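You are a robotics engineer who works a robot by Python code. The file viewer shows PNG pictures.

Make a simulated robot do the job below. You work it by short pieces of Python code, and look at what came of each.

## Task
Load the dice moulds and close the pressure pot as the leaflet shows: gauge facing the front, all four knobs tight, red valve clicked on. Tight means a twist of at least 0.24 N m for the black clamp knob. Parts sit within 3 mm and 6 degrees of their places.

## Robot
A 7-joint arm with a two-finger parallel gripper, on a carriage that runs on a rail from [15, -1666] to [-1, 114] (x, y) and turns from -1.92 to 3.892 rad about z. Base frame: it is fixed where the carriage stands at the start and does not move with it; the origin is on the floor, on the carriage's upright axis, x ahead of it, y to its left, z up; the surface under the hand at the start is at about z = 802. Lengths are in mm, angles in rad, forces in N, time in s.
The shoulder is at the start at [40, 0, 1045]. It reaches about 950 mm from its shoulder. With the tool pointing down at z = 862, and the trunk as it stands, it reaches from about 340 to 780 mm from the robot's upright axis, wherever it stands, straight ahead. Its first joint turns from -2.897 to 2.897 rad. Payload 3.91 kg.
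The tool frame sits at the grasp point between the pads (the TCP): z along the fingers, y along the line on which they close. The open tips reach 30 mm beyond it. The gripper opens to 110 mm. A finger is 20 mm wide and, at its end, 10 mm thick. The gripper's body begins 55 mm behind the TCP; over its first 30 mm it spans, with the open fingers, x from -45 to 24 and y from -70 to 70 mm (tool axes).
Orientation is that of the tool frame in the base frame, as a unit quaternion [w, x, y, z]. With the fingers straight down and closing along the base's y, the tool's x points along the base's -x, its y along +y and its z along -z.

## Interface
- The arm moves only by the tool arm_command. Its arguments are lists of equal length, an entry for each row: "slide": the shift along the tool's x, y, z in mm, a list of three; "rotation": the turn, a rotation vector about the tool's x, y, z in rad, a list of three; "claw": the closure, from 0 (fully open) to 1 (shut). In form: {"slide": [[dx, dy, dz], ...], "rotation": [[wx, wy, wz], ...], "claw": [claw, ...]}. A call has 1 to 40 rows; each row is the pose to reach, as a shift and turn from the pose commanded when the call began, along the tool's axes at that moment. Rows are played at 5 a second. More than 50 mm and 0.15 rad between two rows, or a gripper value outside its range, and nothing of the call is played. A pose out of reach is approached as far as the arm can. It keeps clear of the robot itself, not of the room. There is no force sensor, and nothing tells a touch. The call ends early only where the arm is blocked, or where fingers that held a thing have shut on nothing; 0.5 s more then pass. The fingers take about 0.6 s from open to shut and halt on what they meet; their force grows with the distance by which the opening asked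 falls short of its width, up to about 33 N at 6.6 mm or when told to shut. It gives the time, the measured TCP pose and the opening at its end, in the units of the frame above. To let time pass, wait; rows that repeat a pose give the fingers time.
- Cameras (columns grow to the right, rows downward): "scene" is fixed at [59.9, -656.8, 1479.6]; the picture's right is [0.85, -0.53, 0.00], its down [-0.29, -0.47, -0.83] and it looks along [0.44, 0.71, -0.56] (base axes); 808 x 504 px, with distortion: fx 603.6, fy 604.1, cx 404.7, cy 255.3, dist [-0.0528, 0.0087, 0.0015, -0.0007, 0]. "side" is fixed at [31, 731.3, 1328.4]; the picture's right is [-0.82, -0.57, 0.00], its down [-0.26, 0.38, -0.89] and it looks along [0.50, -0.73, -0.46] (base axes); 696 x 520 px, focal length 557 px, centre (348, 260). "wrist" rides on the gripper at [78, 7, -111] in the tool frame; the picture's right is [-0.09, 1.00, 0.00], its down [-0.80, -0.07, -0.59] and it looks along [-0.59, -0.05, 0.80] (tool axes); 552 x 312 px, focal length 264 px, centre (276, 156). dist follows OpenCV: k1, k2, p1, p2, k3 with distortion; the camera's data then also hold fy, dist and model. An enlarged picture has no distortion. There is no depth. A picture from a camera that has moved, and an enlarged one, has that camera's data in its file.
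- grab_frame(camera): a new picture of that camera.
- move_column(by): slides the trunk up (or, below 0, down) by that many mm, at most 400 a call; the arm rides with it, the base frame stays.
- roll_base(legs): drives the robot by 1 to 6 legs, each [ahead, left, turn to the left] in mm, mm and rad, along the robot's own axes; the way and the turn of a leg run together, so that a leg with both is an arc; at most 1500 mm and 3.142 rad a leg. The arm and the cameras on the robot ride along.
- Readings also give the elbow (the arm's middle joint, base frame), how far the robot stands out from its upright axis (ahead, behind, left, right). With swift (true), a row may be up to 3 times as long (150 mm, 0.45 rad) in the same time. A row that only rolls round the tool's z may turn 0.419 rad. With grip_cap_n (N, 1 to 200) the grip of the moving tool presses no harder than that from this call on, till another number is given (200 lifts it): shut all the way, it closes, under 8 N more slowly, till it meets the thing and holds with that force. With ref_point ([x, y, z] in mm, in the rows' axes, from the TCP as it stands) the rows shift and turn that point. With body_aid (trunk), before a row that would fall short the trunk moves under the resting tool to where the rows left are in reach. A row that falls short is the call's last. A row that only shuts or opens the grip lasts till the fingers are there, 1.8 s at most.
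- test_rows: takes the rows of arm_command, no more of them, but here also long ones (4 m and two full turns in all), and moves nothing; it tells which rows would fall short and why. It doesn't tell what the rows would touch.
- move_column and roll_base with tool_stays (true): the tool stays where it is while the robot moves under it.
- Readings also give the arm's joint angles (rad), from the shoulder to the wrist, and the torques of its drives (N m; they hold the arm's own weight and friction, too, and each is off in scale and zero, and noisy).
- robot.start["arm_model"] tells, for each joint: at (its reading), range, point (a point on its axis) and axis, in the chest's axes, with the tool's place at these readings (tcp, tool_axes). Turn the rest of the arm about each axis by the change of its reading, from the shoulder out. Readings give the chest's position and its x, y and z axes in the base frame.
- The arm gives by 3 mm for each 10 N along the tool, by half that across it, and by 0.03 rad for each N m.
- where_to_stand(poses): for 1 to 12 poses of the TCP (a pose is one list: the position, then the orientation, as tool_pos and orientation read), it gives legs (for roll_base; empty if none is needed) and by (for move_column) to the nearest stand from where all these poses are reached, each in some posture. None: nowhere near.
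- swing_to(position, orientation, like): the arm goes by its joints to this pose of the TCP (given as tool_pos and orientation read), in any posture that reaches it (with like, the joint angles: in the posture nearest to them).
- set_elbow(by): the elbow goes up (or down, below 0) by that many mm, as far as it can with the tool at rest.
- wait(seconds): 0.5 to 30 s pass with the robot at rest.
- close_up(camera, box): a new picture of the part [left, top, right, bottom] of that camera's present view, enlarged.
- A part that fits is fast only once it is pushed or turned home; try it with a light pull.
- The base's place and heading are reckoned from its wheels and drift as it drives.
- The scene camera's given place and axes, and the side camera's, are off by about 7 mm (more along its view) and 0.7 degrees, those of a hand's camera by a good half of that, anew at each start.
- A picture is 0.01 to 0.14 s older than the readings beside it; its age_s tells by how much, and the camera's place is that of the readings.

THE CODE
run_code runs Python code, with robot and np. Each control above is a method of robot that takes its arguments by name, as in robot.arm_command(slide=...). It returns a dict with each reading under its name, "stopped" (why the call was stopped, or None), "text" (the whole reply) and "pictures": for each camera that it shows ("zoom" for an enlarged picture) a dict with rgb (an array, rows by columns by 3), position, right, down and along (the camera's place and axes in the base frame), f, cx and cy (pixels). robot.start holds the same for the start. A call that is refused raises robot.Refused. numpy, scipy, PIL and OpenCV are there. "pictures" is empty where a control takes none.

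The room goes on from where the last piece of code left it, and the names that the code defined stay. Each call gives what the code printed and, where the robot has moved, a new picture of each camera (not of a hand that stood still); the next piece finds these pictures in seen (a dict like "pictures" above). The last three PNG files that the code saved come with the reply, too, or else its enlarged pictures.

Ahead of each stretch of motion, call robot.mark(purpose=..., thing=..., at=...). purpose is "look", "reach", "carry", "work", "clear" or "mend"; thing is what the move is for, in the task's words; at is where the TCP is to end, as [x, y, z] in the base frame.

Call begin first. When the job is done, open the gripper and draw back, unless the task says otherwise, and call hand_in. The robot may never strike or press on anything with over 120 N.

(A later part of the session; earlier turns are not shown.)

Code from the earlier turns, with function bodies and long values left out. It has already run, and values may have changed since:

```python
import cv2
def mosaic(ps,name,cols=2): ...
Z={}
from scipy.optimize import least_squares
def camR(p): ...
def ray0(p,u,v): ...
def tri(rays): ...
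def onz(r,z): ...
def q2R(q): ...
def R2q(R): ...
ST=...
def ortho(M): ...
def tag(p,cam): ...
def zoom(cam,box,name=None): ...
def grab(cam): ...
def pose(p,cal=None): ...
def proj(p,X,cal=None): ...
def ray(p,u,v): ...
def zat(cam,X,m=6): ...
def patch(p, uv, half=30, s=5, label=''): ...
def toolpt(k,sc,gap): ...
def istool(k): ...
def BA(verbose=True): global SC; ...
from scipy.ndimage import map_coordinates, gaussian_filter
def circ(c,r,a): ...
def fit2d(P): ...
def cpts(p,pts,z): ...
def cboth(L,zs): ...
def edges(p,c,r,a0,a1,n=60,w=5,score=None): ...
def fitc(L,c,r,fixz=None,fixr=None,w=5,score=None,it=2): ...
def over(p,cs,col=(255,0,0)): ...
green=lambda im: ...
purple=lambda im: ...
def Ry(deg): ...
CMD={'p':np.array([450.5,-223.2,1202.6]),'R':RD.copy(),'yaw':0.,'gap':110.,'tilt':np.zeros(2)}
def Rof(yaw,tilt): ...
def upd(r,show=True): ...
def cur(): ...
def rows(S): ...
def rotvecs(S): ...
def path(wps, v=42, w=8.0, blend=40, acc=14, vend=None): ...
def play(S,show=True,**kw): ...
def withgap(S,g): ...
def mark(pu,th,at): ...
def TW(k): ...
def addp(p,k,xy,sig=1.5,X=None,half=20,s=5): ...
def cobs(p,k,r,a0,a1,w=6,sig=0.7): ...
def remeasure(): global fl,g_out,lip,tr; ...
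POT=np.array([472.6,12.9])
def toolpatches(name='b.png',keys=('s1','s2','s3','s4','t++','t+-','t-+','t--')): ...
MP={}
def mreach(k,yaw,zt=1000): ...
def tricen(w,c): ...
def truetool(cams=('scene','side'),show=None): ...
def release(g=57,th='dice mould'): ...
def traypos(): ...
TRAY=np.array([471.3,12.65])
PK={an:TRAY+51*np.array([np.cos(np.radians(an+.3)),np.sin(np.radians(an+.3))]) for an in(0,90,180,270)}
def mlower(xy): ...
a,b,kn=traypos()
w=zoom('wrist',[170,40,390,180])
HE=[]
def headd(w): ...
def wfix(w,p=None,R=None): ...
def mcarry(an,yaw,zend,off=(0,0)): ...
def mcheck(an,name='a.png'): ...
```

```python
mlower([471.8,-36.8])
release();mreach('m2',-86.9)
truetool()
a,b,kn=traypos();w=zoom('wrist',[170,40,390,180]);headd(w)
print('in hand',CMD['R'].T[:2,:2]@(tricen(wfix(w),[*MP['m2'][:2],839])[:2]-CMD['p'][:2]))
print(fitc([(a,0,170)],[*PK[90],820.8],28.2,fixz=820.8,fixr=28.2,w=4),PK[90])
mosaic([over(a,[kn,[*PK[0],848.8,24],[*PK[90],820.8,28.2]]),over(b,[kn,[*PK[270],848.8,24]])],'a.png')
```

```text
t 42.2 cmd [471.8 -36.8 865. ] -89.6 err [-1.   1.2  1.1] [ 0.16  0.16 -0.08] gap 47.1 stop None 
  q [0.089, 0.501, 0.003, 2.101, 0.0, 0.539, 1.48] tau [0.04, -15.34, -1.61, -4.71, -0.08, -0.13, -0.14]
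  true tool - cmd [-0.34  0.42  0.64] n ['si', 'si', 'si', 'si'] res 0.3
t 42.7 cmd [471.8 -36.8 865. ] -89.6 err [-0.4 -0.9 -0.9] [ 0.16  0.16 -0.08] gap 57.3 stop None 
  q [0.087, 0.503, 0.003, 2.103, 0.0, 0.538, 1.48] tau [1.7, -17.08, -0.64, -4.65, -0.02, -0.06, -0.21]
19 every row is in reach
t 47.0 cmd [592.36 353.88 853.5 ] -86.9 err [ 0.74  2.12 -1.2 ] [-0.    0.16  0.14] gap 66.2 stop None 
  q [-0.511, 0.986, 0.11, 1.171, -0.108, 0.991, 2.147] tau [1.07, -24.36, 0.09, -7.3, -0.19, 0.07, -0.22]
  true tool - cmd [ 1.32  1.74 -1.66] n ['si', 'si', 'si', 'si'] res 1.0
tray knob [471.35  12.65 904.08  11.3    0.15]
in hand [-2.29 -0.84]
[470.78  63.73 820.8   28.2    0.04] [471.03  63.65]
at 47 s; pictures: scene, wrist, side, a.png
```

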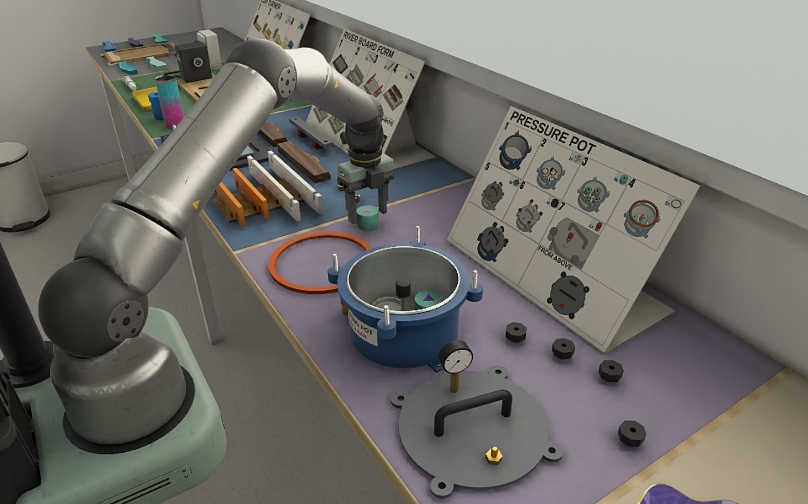

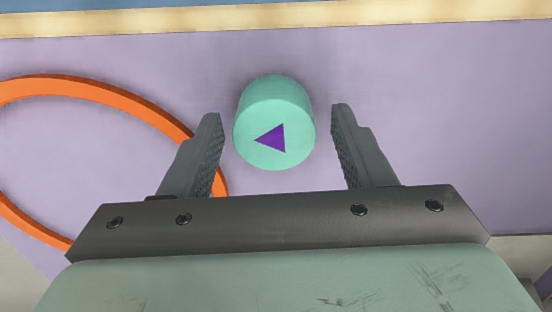

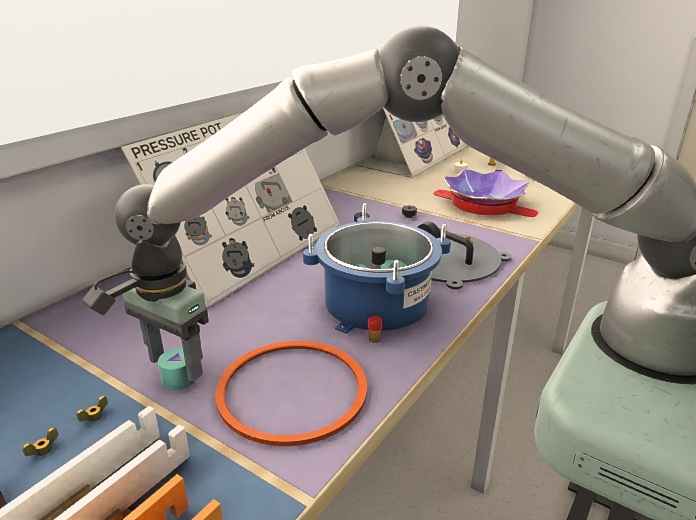

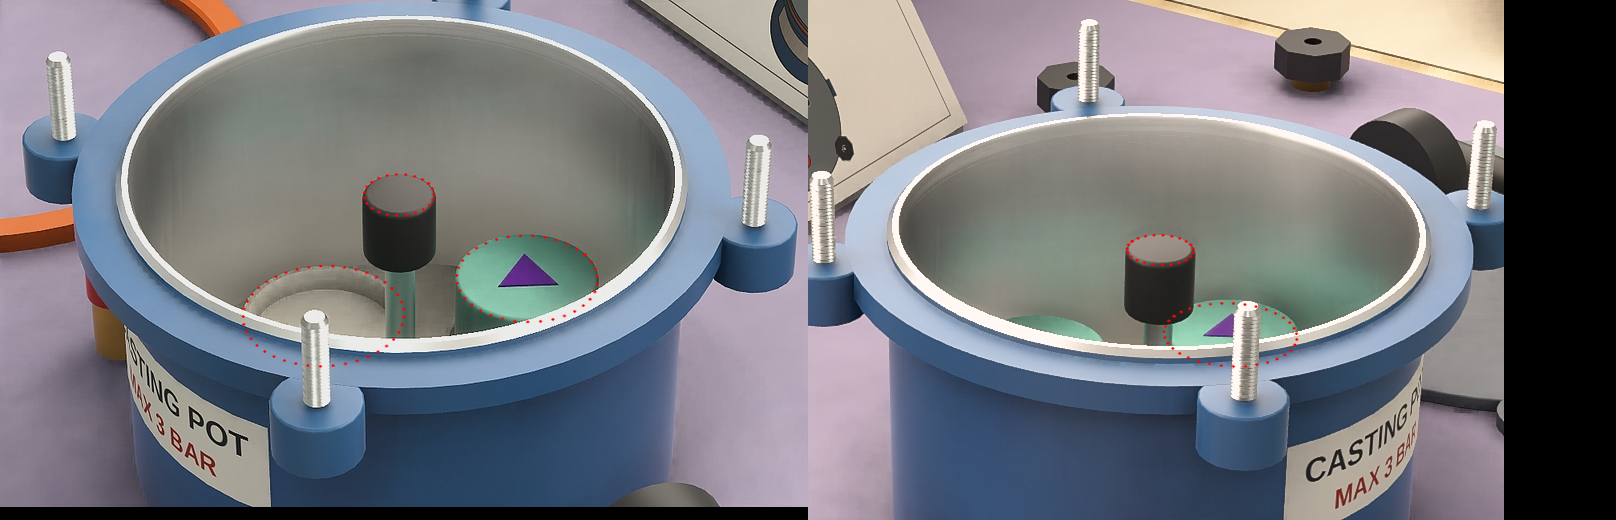

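```python
mcarry(90,-89.6,879,off=(0.0,1.6))
truetool()
a=zat('scene',[*PK[90],850],6)
m=fitc([(a,30,140)],[*PK[90],863],24,fixz=863,fixr=24,w=8,score=green);print(m)
mosaic([a,over(a,[[*PK[90],863,24],[*PK[90],828.5,24],[*PK[90],820.8,28.2]])],'a.png')
```

```text
t 48.3 cmd [592.36 353.88 853.5 ] -86.9 err [ 0.74  2.12 -1.3 ] [-0.    0.16  0.14] gap 47.9 stop None 
  q [-0.511, 0.986, 0.11, 1.171, -0.108, 0.99, 2.147] tau [1.13, -25.41, -0.1, -6.83, 0.0, -0.09, -0.22]
t 52.2 cmd [471.03  65.25 879.  ] -89.6 err [0.37 0.75 0.3 ] [0.16 0.16 0.25] gap 47.9 stop None 
  q [-0.117, 0.478, 0.038, 2.086, -0.03, 0.579, 1.733] tau [0.89, -16.49, -0.31, -6.03, -0.04, -0.06, -0.18]
  true tool - cmd [0.7  0.31 0.37] n ['si', 'si', 'si', 'si'] res 0.3
[473.83  66.15 863.    24.     0.17]
at 52 s; pictures: scene, wrist, side, a.png
```

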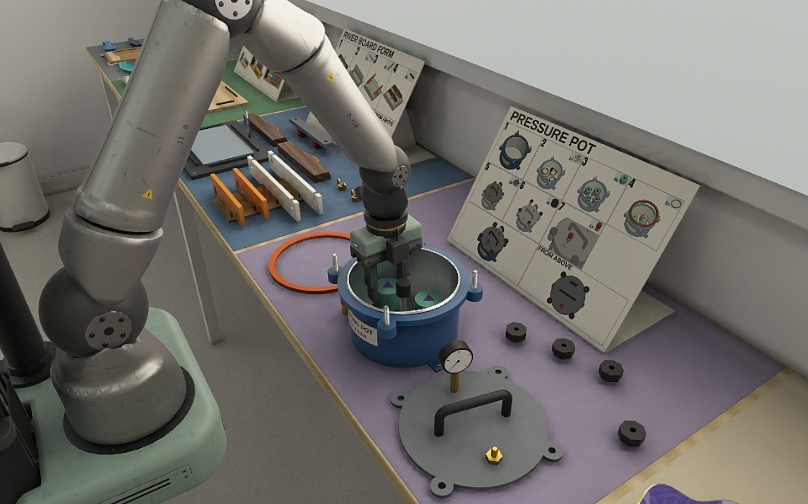

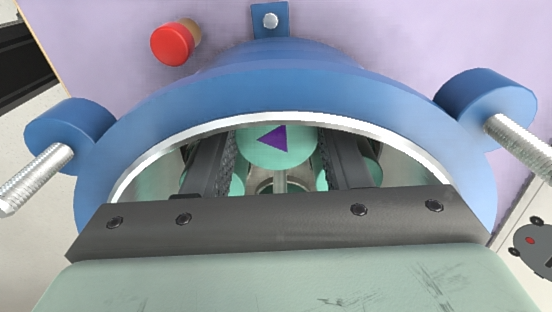

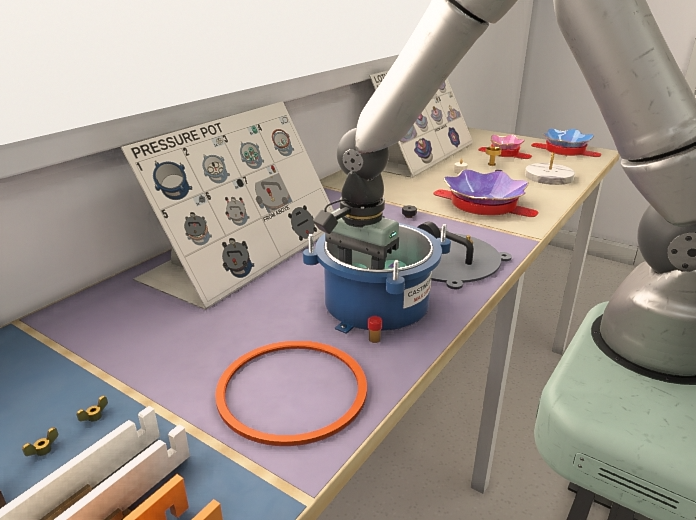

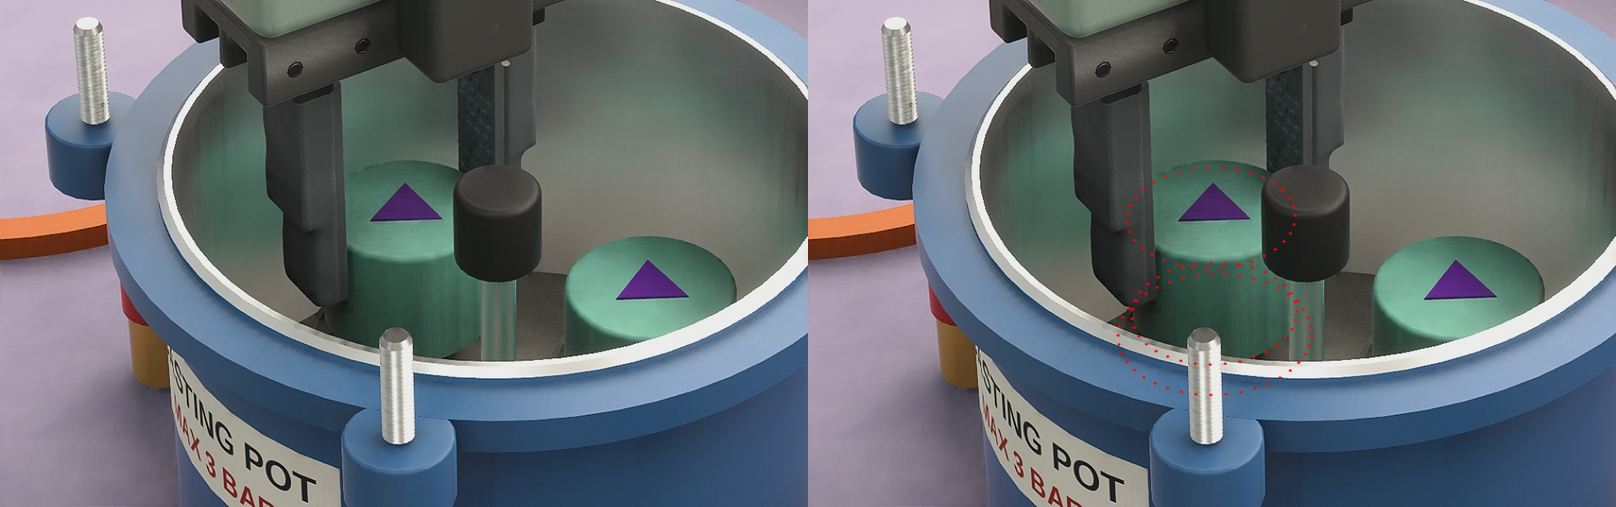

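```python
mark('carry','dice mould',[470.7,65.1,864.3])
play(path([dict(p=[470.7,65.1,876],v=5,b=1),dict(z=864,v=5)]))
t=truetool();assert t[2]<866.5
release()
GC=np.array([444.85,277.5]);GR=98.6
g=GC+[GR,0]
mark('reach','gasket',[*g,833.5])
play(path([dict(z=1000,b=35),dict(p=[*g,1000],yaw=-90,gap=34,b=70),dict(z=865,b=5),dict(z=845,v=12)]))
truetool()
a,b,kn=traypos();c=zat('side',[*g,830],6);w=zoom('wrist',[170,40,390,180]);headd(w)
mosaic([over(a,[kn]+[[*PK[i],849.3,24] for i in PK]),over(c,[[*GC,808.8,104.9],[*GC,801.3,104.9],[*GC,801.3,92.5]]),w],'a.png')
```

```text
t 53.4 cmd [470.7  65.1 864. ] -89.6 err [-0.3 -0.4  1.2] [ 0.08  0.08 -0.24] gap 47.9 stop None 
  q [-0.122, 0.508, 0.033, 2.093, -0.028, 0.545, 1.742] tau [0.69, -17.41, -0.28, -5.24, -0.02, -0.13, -0.24]
  true tool - cmd [ 1.13 -0.07  0.63] n ['si', 'si', 'si', 'si'] res 0.4
t 53.9 cmd [470.7  65.1 864. ] -89.6 err [-0.3 -0.4  1.2] [ 0.08  0.08 -0.24] gap 56.8 stop None 
  q [-0.122, 0.508, 0.033, 2.093, -0.028, 0.545, 1.742] tau [0.77, -16.94, -1.06, -4.93, -0.06, -0.03, -0.14]
t 57.3 cmd [543.45 277.5  845.  ] -90.0 err [0.05 1.7  0.  ] [-0.08 -0.08  0.16] gap 34.8 stop None 
  q [-0.449, 0.801, 0.082, 1.576, -0.086, 0.768, 2.136] tau [0.65, -22.39, -0.49, -5.96, -0.07, -0.17, -0.16]
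  true tool - cmd [ 1.47  0.94 -0.27] n ['si', 'si', 'si', 'si'] res 0.6
tray knob [470.91  12.52 904.1   11.3    0.18]
at 57 s; pictures: scene, wrist, side, a.png
```

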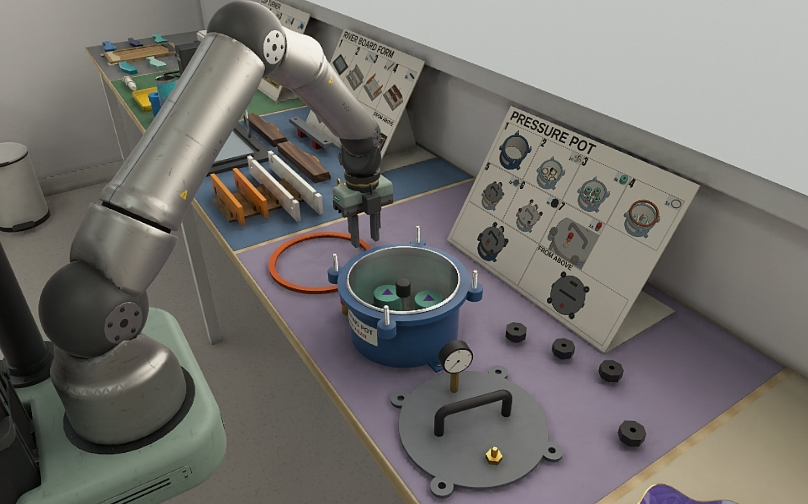

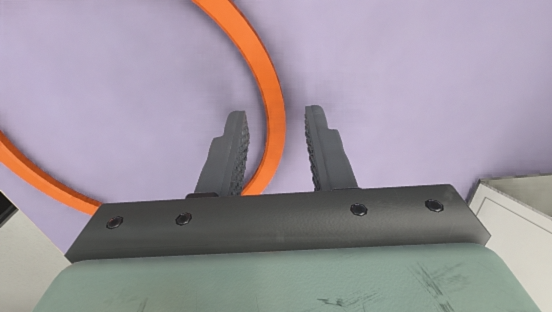

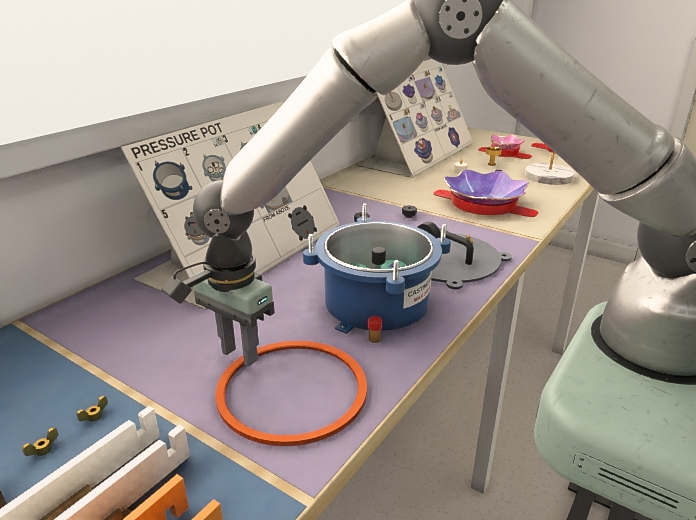

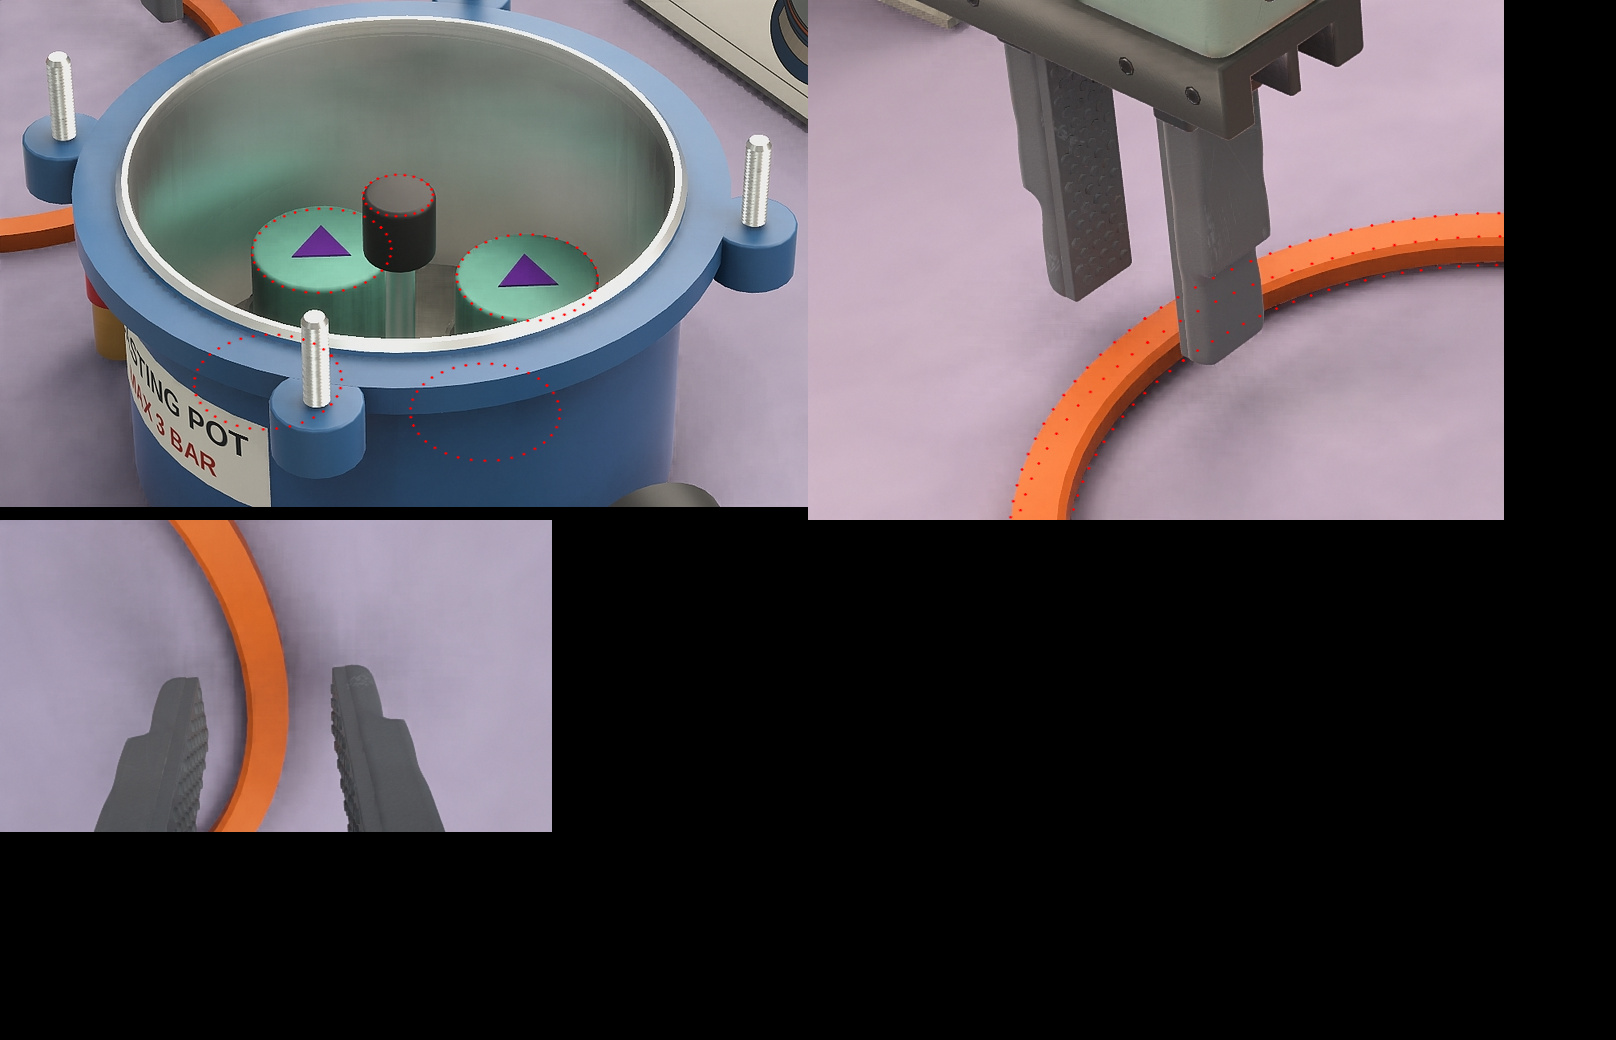

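```python
g=np.array([543.0,276.8])
play(withgap(path([dict(p=[*g,833.0],v=6)]),0),grip_cap_n=200)
t0=truetool()
mark('carry','gasket',[POT[0]+GR,POT[1],945])
play(path([dict(z=865,v=12)]))
truetool()
orange=lambda im:(im[...,0]-im[...,2])/(im.sum(2)+30)*300
def ring3(x,r,a):
    P=circ(x[:3],r,a);P[:,2]+=x[3]*(P[:,0]-x[0])/100+x[4]*(P[:,1]-x[1])/100;return P
def edges3(p,x,r,a0,a1,w,score,sgn=1,n=70,thr=1.0):
    a=np.radians(np.linspace(a0,a1,n));P=proj(p,ring3(x,r,a));T=proj(p,ring3(x,r,a+1e-3))-P;T/=np.linalg.norm(T,axis=1)[:,None]
    N=np.c_[T[:,1],-T[:,0]];N*=np.sign((N*(proj(p,ring3(x,r+1,a))-P)).sum(1))[:,None]
    im=score(gaussian_filter(p['rgb'].astype(float),(0.7,0.7,0)));H,W=im.shape;t=np.arange(-w,w+.01,.25);out=[]
    for q,nn in zip(P,N):
        if not(w+1<q[0]<W-w-1 and w+1<q[1]<H-w-1): continue
        L=q+t[:,None]*nn;gr=-sgn*gaussian_filter(np.gradient(map_coordinates(im,[L[:,1]-.5,L[:,0]-.5],order=1)),2);i=gr.argmax()
        if 0<i<len(t)-1 and gr[i]>thr: out.append(L[i])
    return out
def fitring(L,x,r,score,ws=(14,7,4)):
    x=np.array(x,float)
    for w in ws:
        RS=[ray(p,*q) for p,a0,a1 in L for q in edges3(p,x,r,a0,a1,w,score)];O=np.array([q[0] for q in RS]);D=np.array([q[1] for q in RS])
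        def res(x):
            n=np.array([-x[3]/100,-x[4]/100,1]);P=O+D*(((x[:3]-O)@n)/(D@n))[:,None];return np.linalg.norm(P-x[:3],axis=1)-r
        s=least_squares(res,x,loss='cauchy',f_scale=0.3);x=s.x
    print('  ring',x,'med',np.median(np.abs(s.fun)).round(2),len(RS));return x
def over3(p,xs,col=(0,255,0)):
    im=p['rgb'].copy()
    for x,r in xs:
        for q in proj(p,ring3(np.array(x,float),r,np.linspace(0,2*np.pi,120))): cv2.circle(im,(int((q[0]-.5)*16),int((q[1]-.5)*16)),12,col,-1,cv2.LINE_AA,4)
    return im
x0=[*GC,840.8,0,0];a=zat('scene',x0[:3],5);b=zat('side',x0[:3],3.8)
x=fitring([(a,20,160),(b,-150,40)],x0,104.9,orange)
mosaic([over3(a,[(x,104.9)]),over3(b,[(x,104.9)])],'a.png')
```

```text
t 58.9 cmd [543.  276.8 833. ] -90.0 err [ 0.6  2.2 -0.9] [-0.08 -0.08 -0.  ] gap 11.6 stop None 
  q [-0.45, 0.82, 0.079, 1.581, -0.084, 0.745, 2.136] tau [0.6, -22.25, -0.17, -6.01, -0.08, -0.02, -0.23]
  true tool - cmd [ 0.5   0.56 -0.49] n ['si', 'si', 'si', 'si'] res 0.6
t 60.1 cmd [543.  276.8 865. ] -90.0 err [ 0.5 -0.6  0. ] [ 0.   -0.16  0.16] gap 11.6 stop None 
  q [-0.431, 0.763, 0.105, 1.583, -0.101, 0.799, 2.147] tau [1.12, -21.63, -0.04, -6.67, -0.05, 0.06, -0.29]
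  true tool - cmd [ 0.59 -0.32 -0.49] n ['si', 'si', 'si', 'si'] res 0.5
  ring [444.9  275.95 841.    -0.32   0.33] med 0.17 134
at 60 s; pictures: scene, wrist, side, a.png
```

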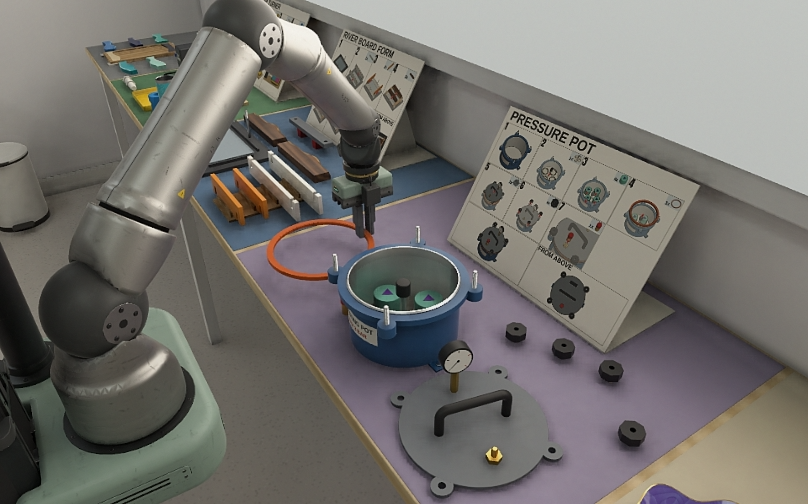

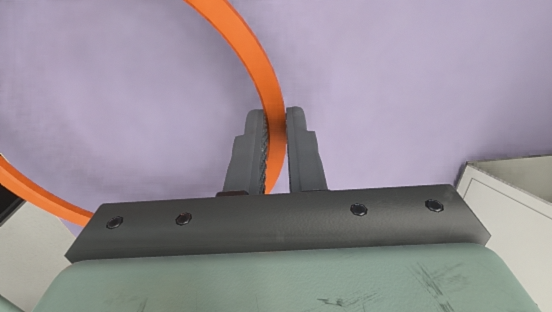

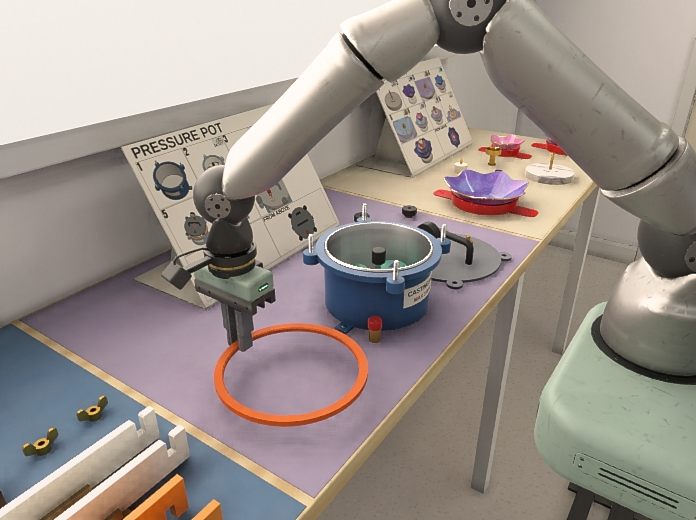

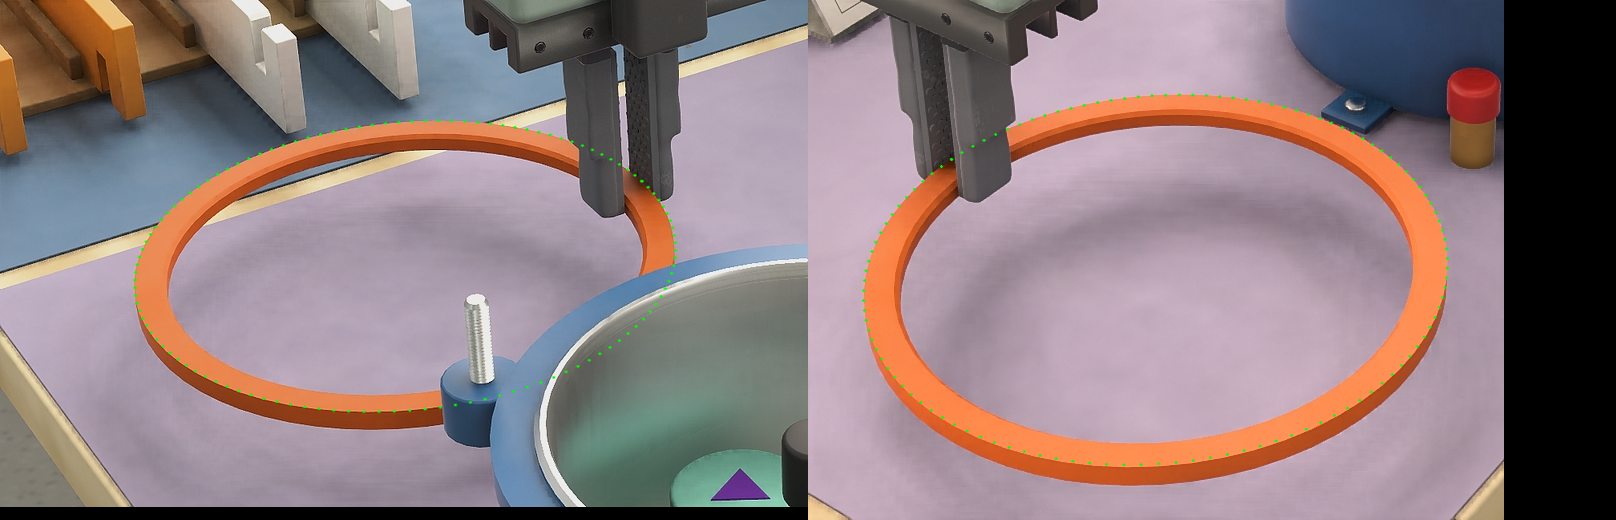

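```python
g=np.array([571.1,13.2])
mark('carry','gasket',[*g,944])
play(path([dict(z=1008,b=45,v=32),dict(p=[*g,1008],b=25,v=32),dict(z=952,v=12)],acc=10))
truetool()
def gcheck(z):
    x0=[*POT,z,0,0];a=zat('scene',x0[:3],4.8);b=zat('side',x0[:3],4.6)
    x=fitring([(a,-20,140),(b,-140,25)],x0,104.9,orange)
    mosaic([a,b,over3(a,[(x,104.9)]),over3(b,[(x,104.9)])],'a.png');return x
x=gcheck(928)
```

```text
t 64.1 cmd [571.1  13.2 952. ] -90.0 err [-1.6  2.3  1.1] [ 0.   -0.16  0.16] gap 11.6 stop None 
  q [-0.003, 0.531, 0.033, 1.716, -0.023, 0.894, 1.614] tau [0.72, -19.12, -0.92, -7.04, -0.06, -0.01, -0.21]
  true tool - cmd [-0.26  1.1   0.66] n ['si', 'si', 'si', 'si'] res 0.5
  ring [471.29  13.12 929.23   0.1    0.53] med 0.1 128
at 64 s; pictures: scene, wrist, side, a.png
```

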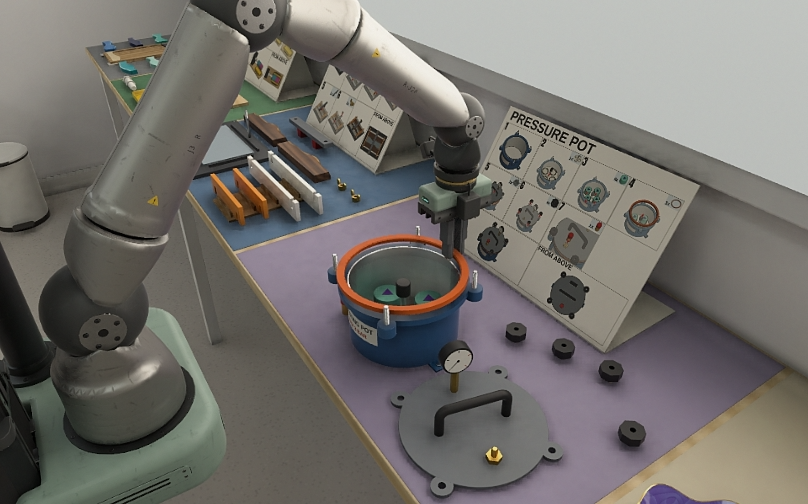

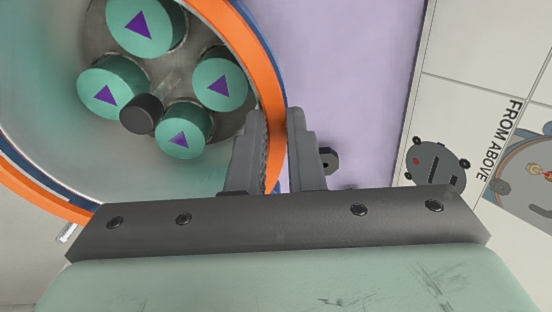

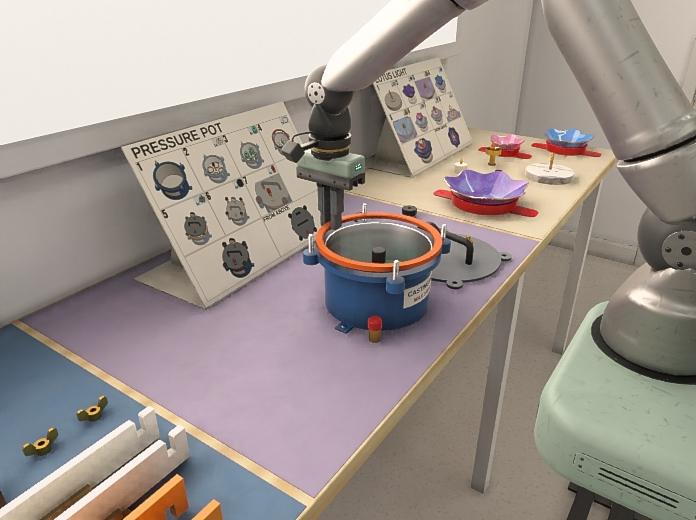

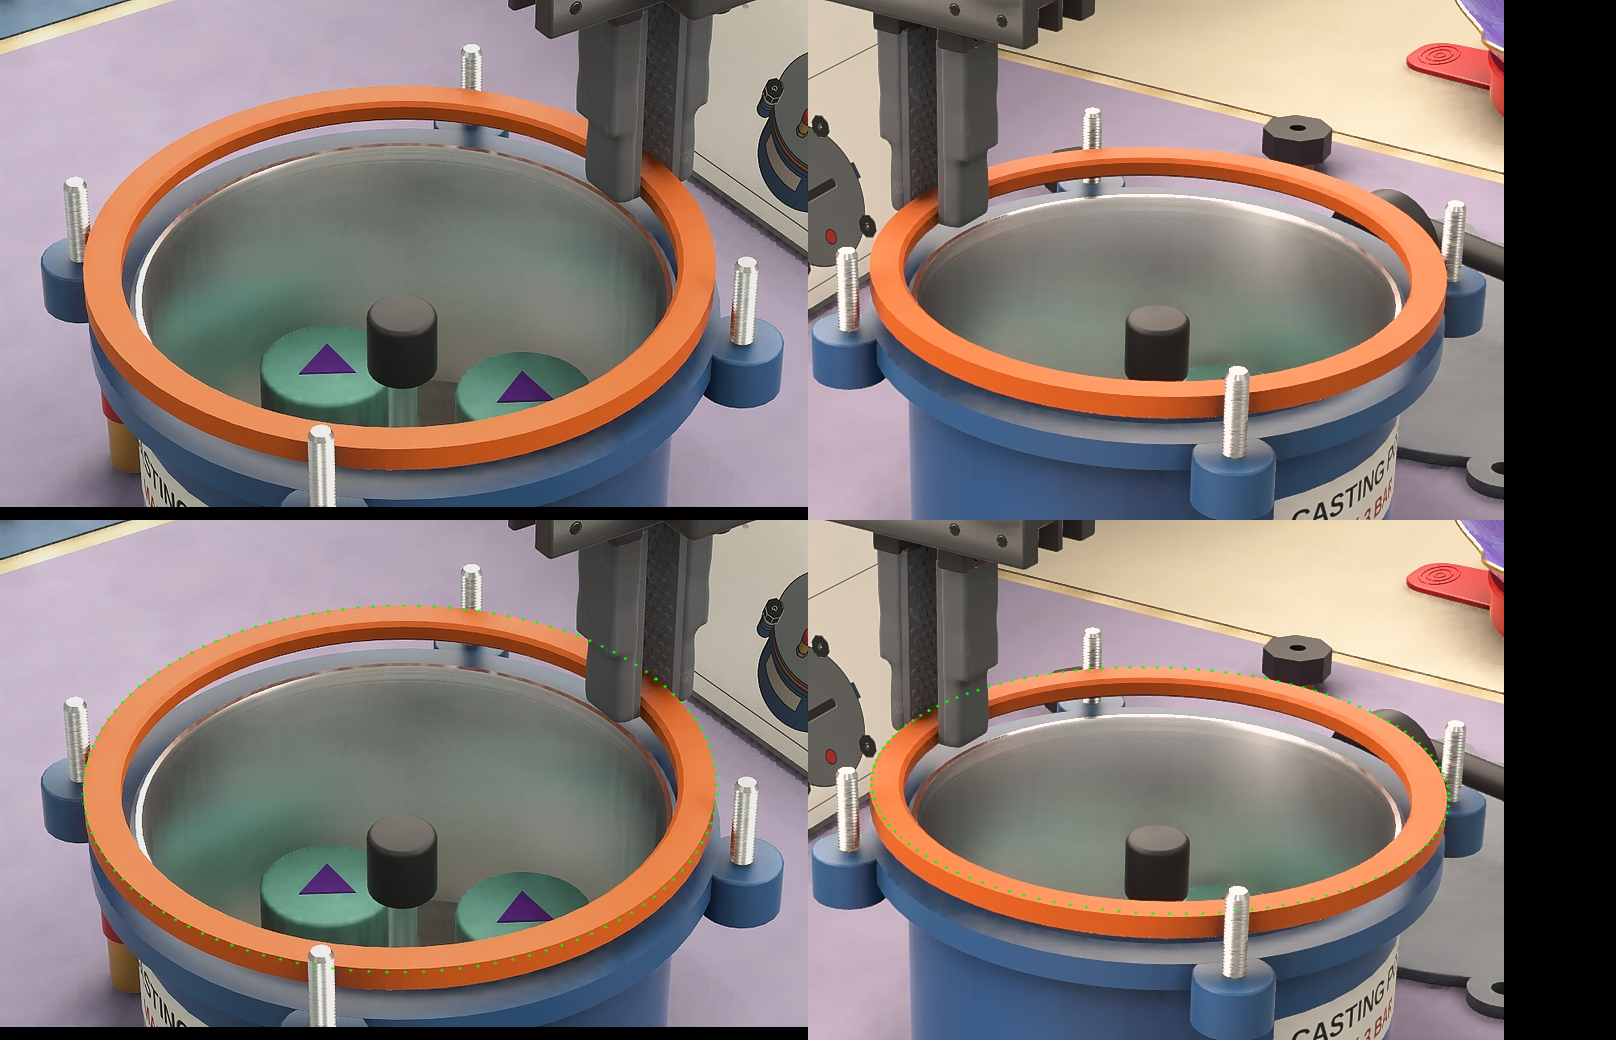

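```python
g=np.array([572.1,13.3])
mark('carry','gasket',[*g,943.8])
play(path([dict(p=[*g,950],v=3,b=1),dict(z=943.8,v=3)]))
truetool();x=gcheck(920.5)
```

```text
t 64.9 cmd [572.1  13.3 943.8] -90.0 err [1.8 1.1 0.8] [ 0.   -0.16  0.08] gap 11.6 stop None 
  q [-0.002, 0.55, 0.033, 1.709, -0.021, 0.88, 1.613] tau [1.46, -17.07, -1.39, -5.77, -0.12, 0.34, -0.27]
  true tool - cmd [1.85 0.65 1.15] n ['si', 'si', 'si', 'si'] res 0.3
  ring [474.94  12.27 921.17   0.3    0.59] med 0.14 128
at 65 s; pictures: scene, wrist, side, a.png
```

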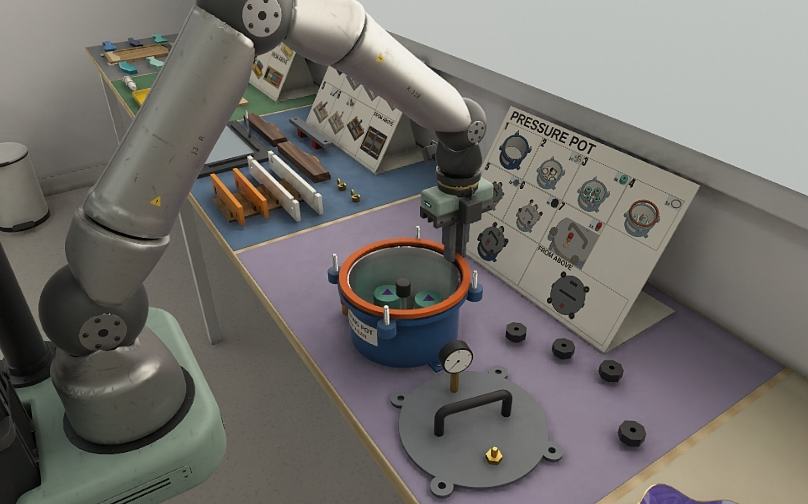

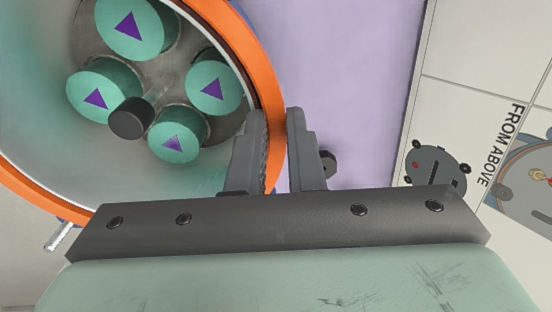

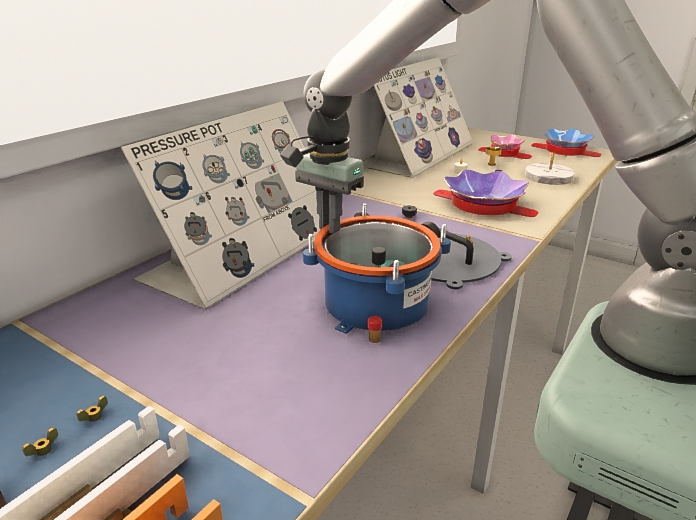

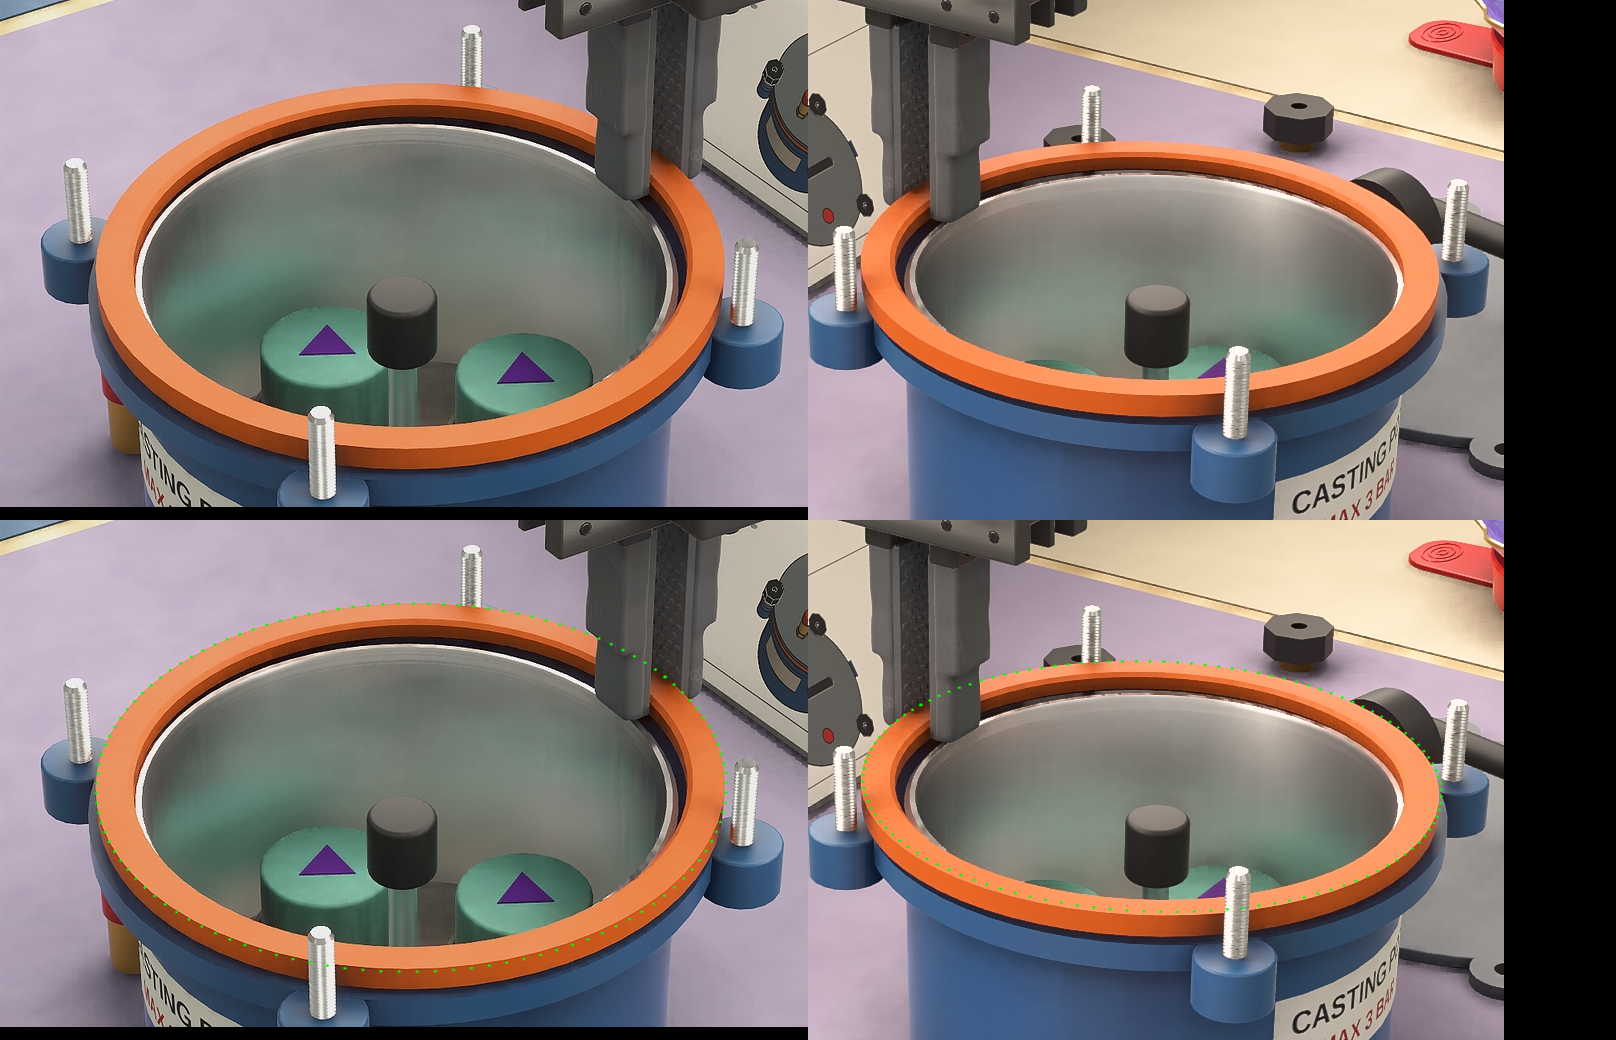

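```python
mark('carry','gasket',[570.3,13.7,944.4])
play(path([dict(p=[570.3,13.7,944.4],v=2)]))
truetool();x=gcheck(920.5)
```

```text
t 65.4 cmd [570.3  13.7 944.4] -90.0 err [1.4 0.6 0.9] [ 0.   -0.49  0.08] gap 11.6 stop None 
  q [-0.003, 0.546, 0.031, 1.716, -0.021, 0.874, 1.613] tau [1.16, -17.71, -0.28, -4.73, 0.11, 0.65, -0.22]
  true tool - cmd [2.92 0.4  0.65] n ['si', 'si', 'si', 'si'] res 0.6
  ring [474.2   12.15 920.91   0.63   0.57] med 0.13 128
at 65 s; pictures: scene, wrist, side, a.png
```

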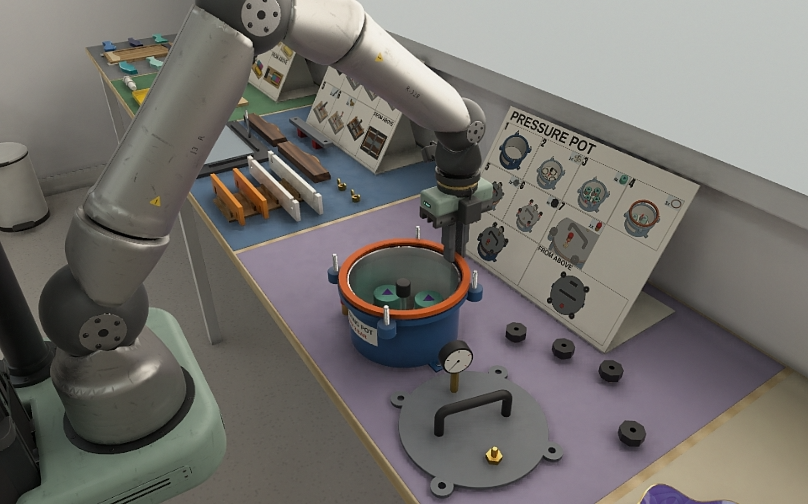

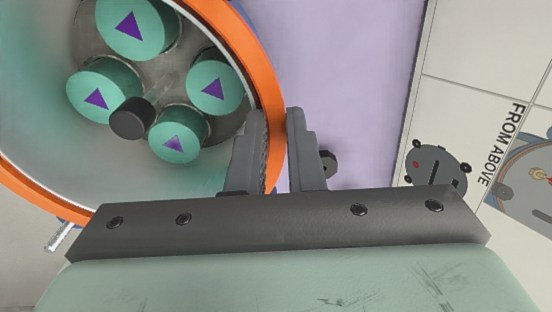

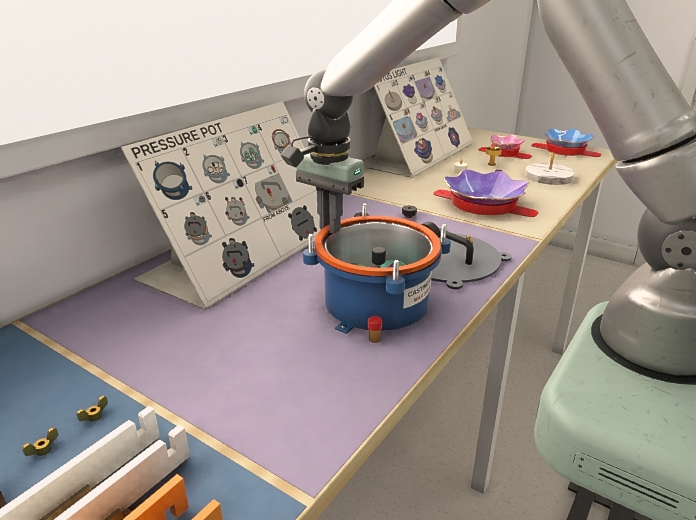

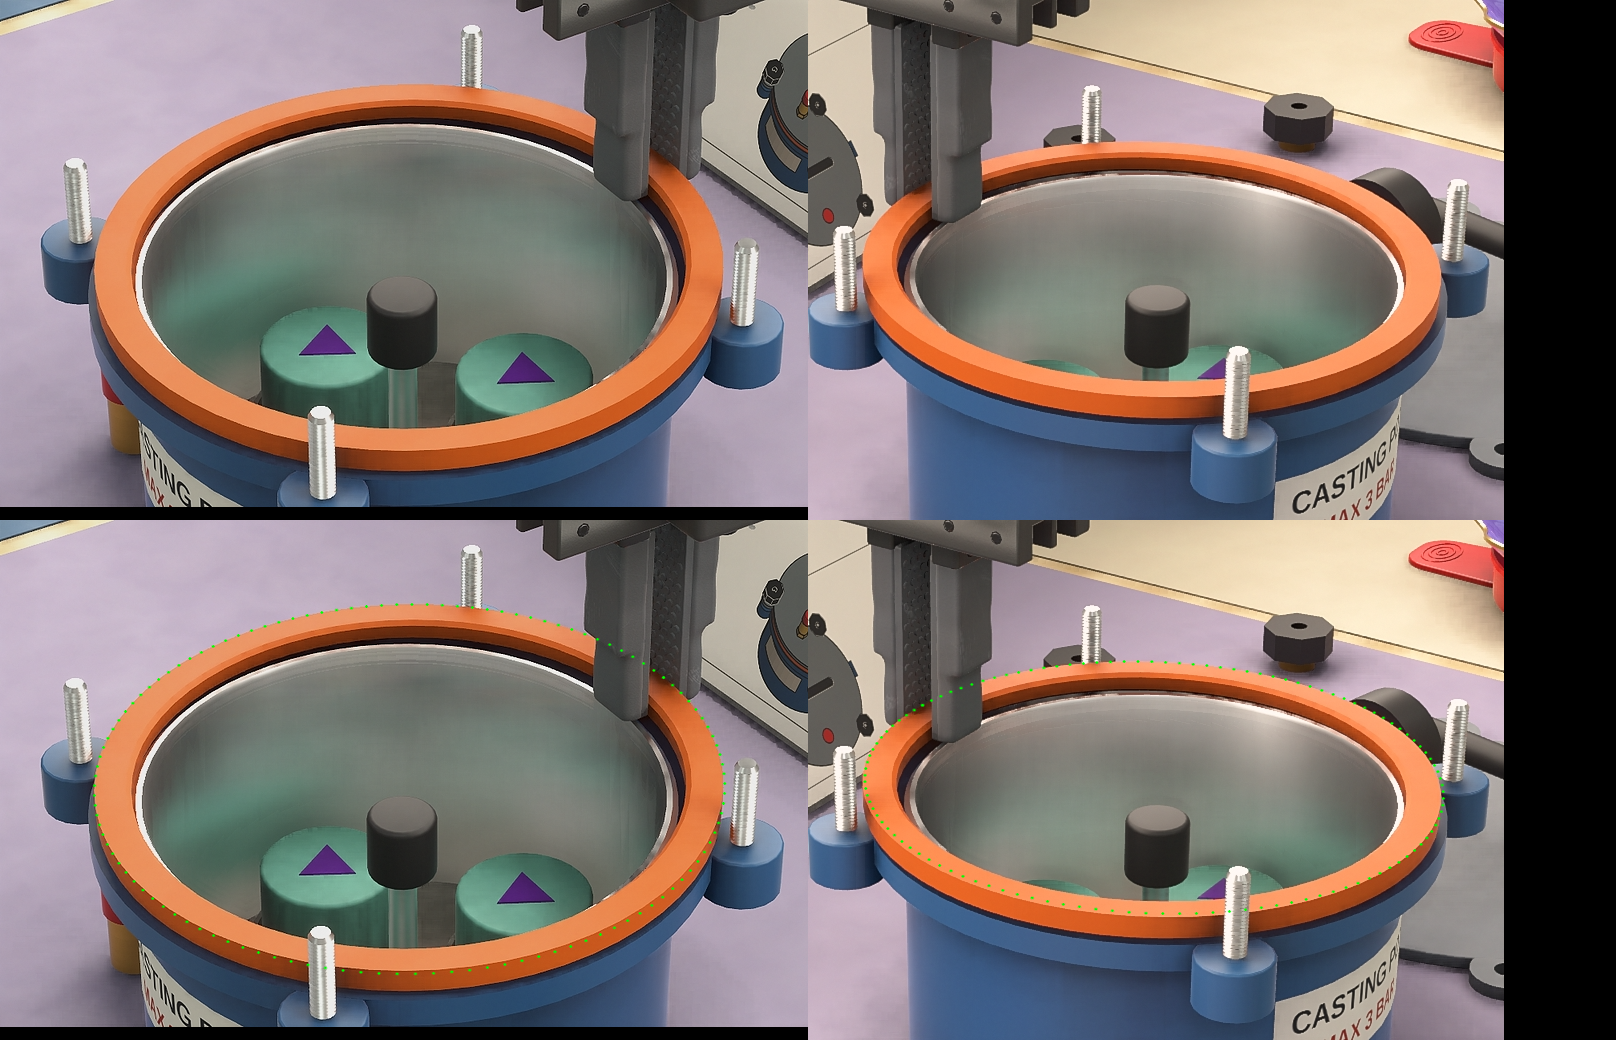

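```python
mark('clear','gasket',[570.8,13.8,945.8])
S=path([dict(p=[570.8,13.8,945.8],v=1)])
play(withgap(S,30))
truetool();x=gcheck(918.3)
```

```text
t 66.3 cmd [570.8  13.8 945.8] -90.0 err [-0.8  1.6  0.8] [ 0.08 -0.08  0.16] gap 29.7 stop None 
  q [-0.003, 0.541, 0.031, 1.721, -0.021, 0.878, 1.613] tau [0.58, -18.15, -0.67, -7.56, -0.03, 0.01, -0.25]
  true tool - cmd [-0.28  0.77  0.14] n ['si', 'si', 'si', 'si'] res 0.3
  ring [472.06  12.03 918.76  -0.13   0.6 ] med 0.11 129
at 66 s; pictures: scene, wrist, side, a.png
```

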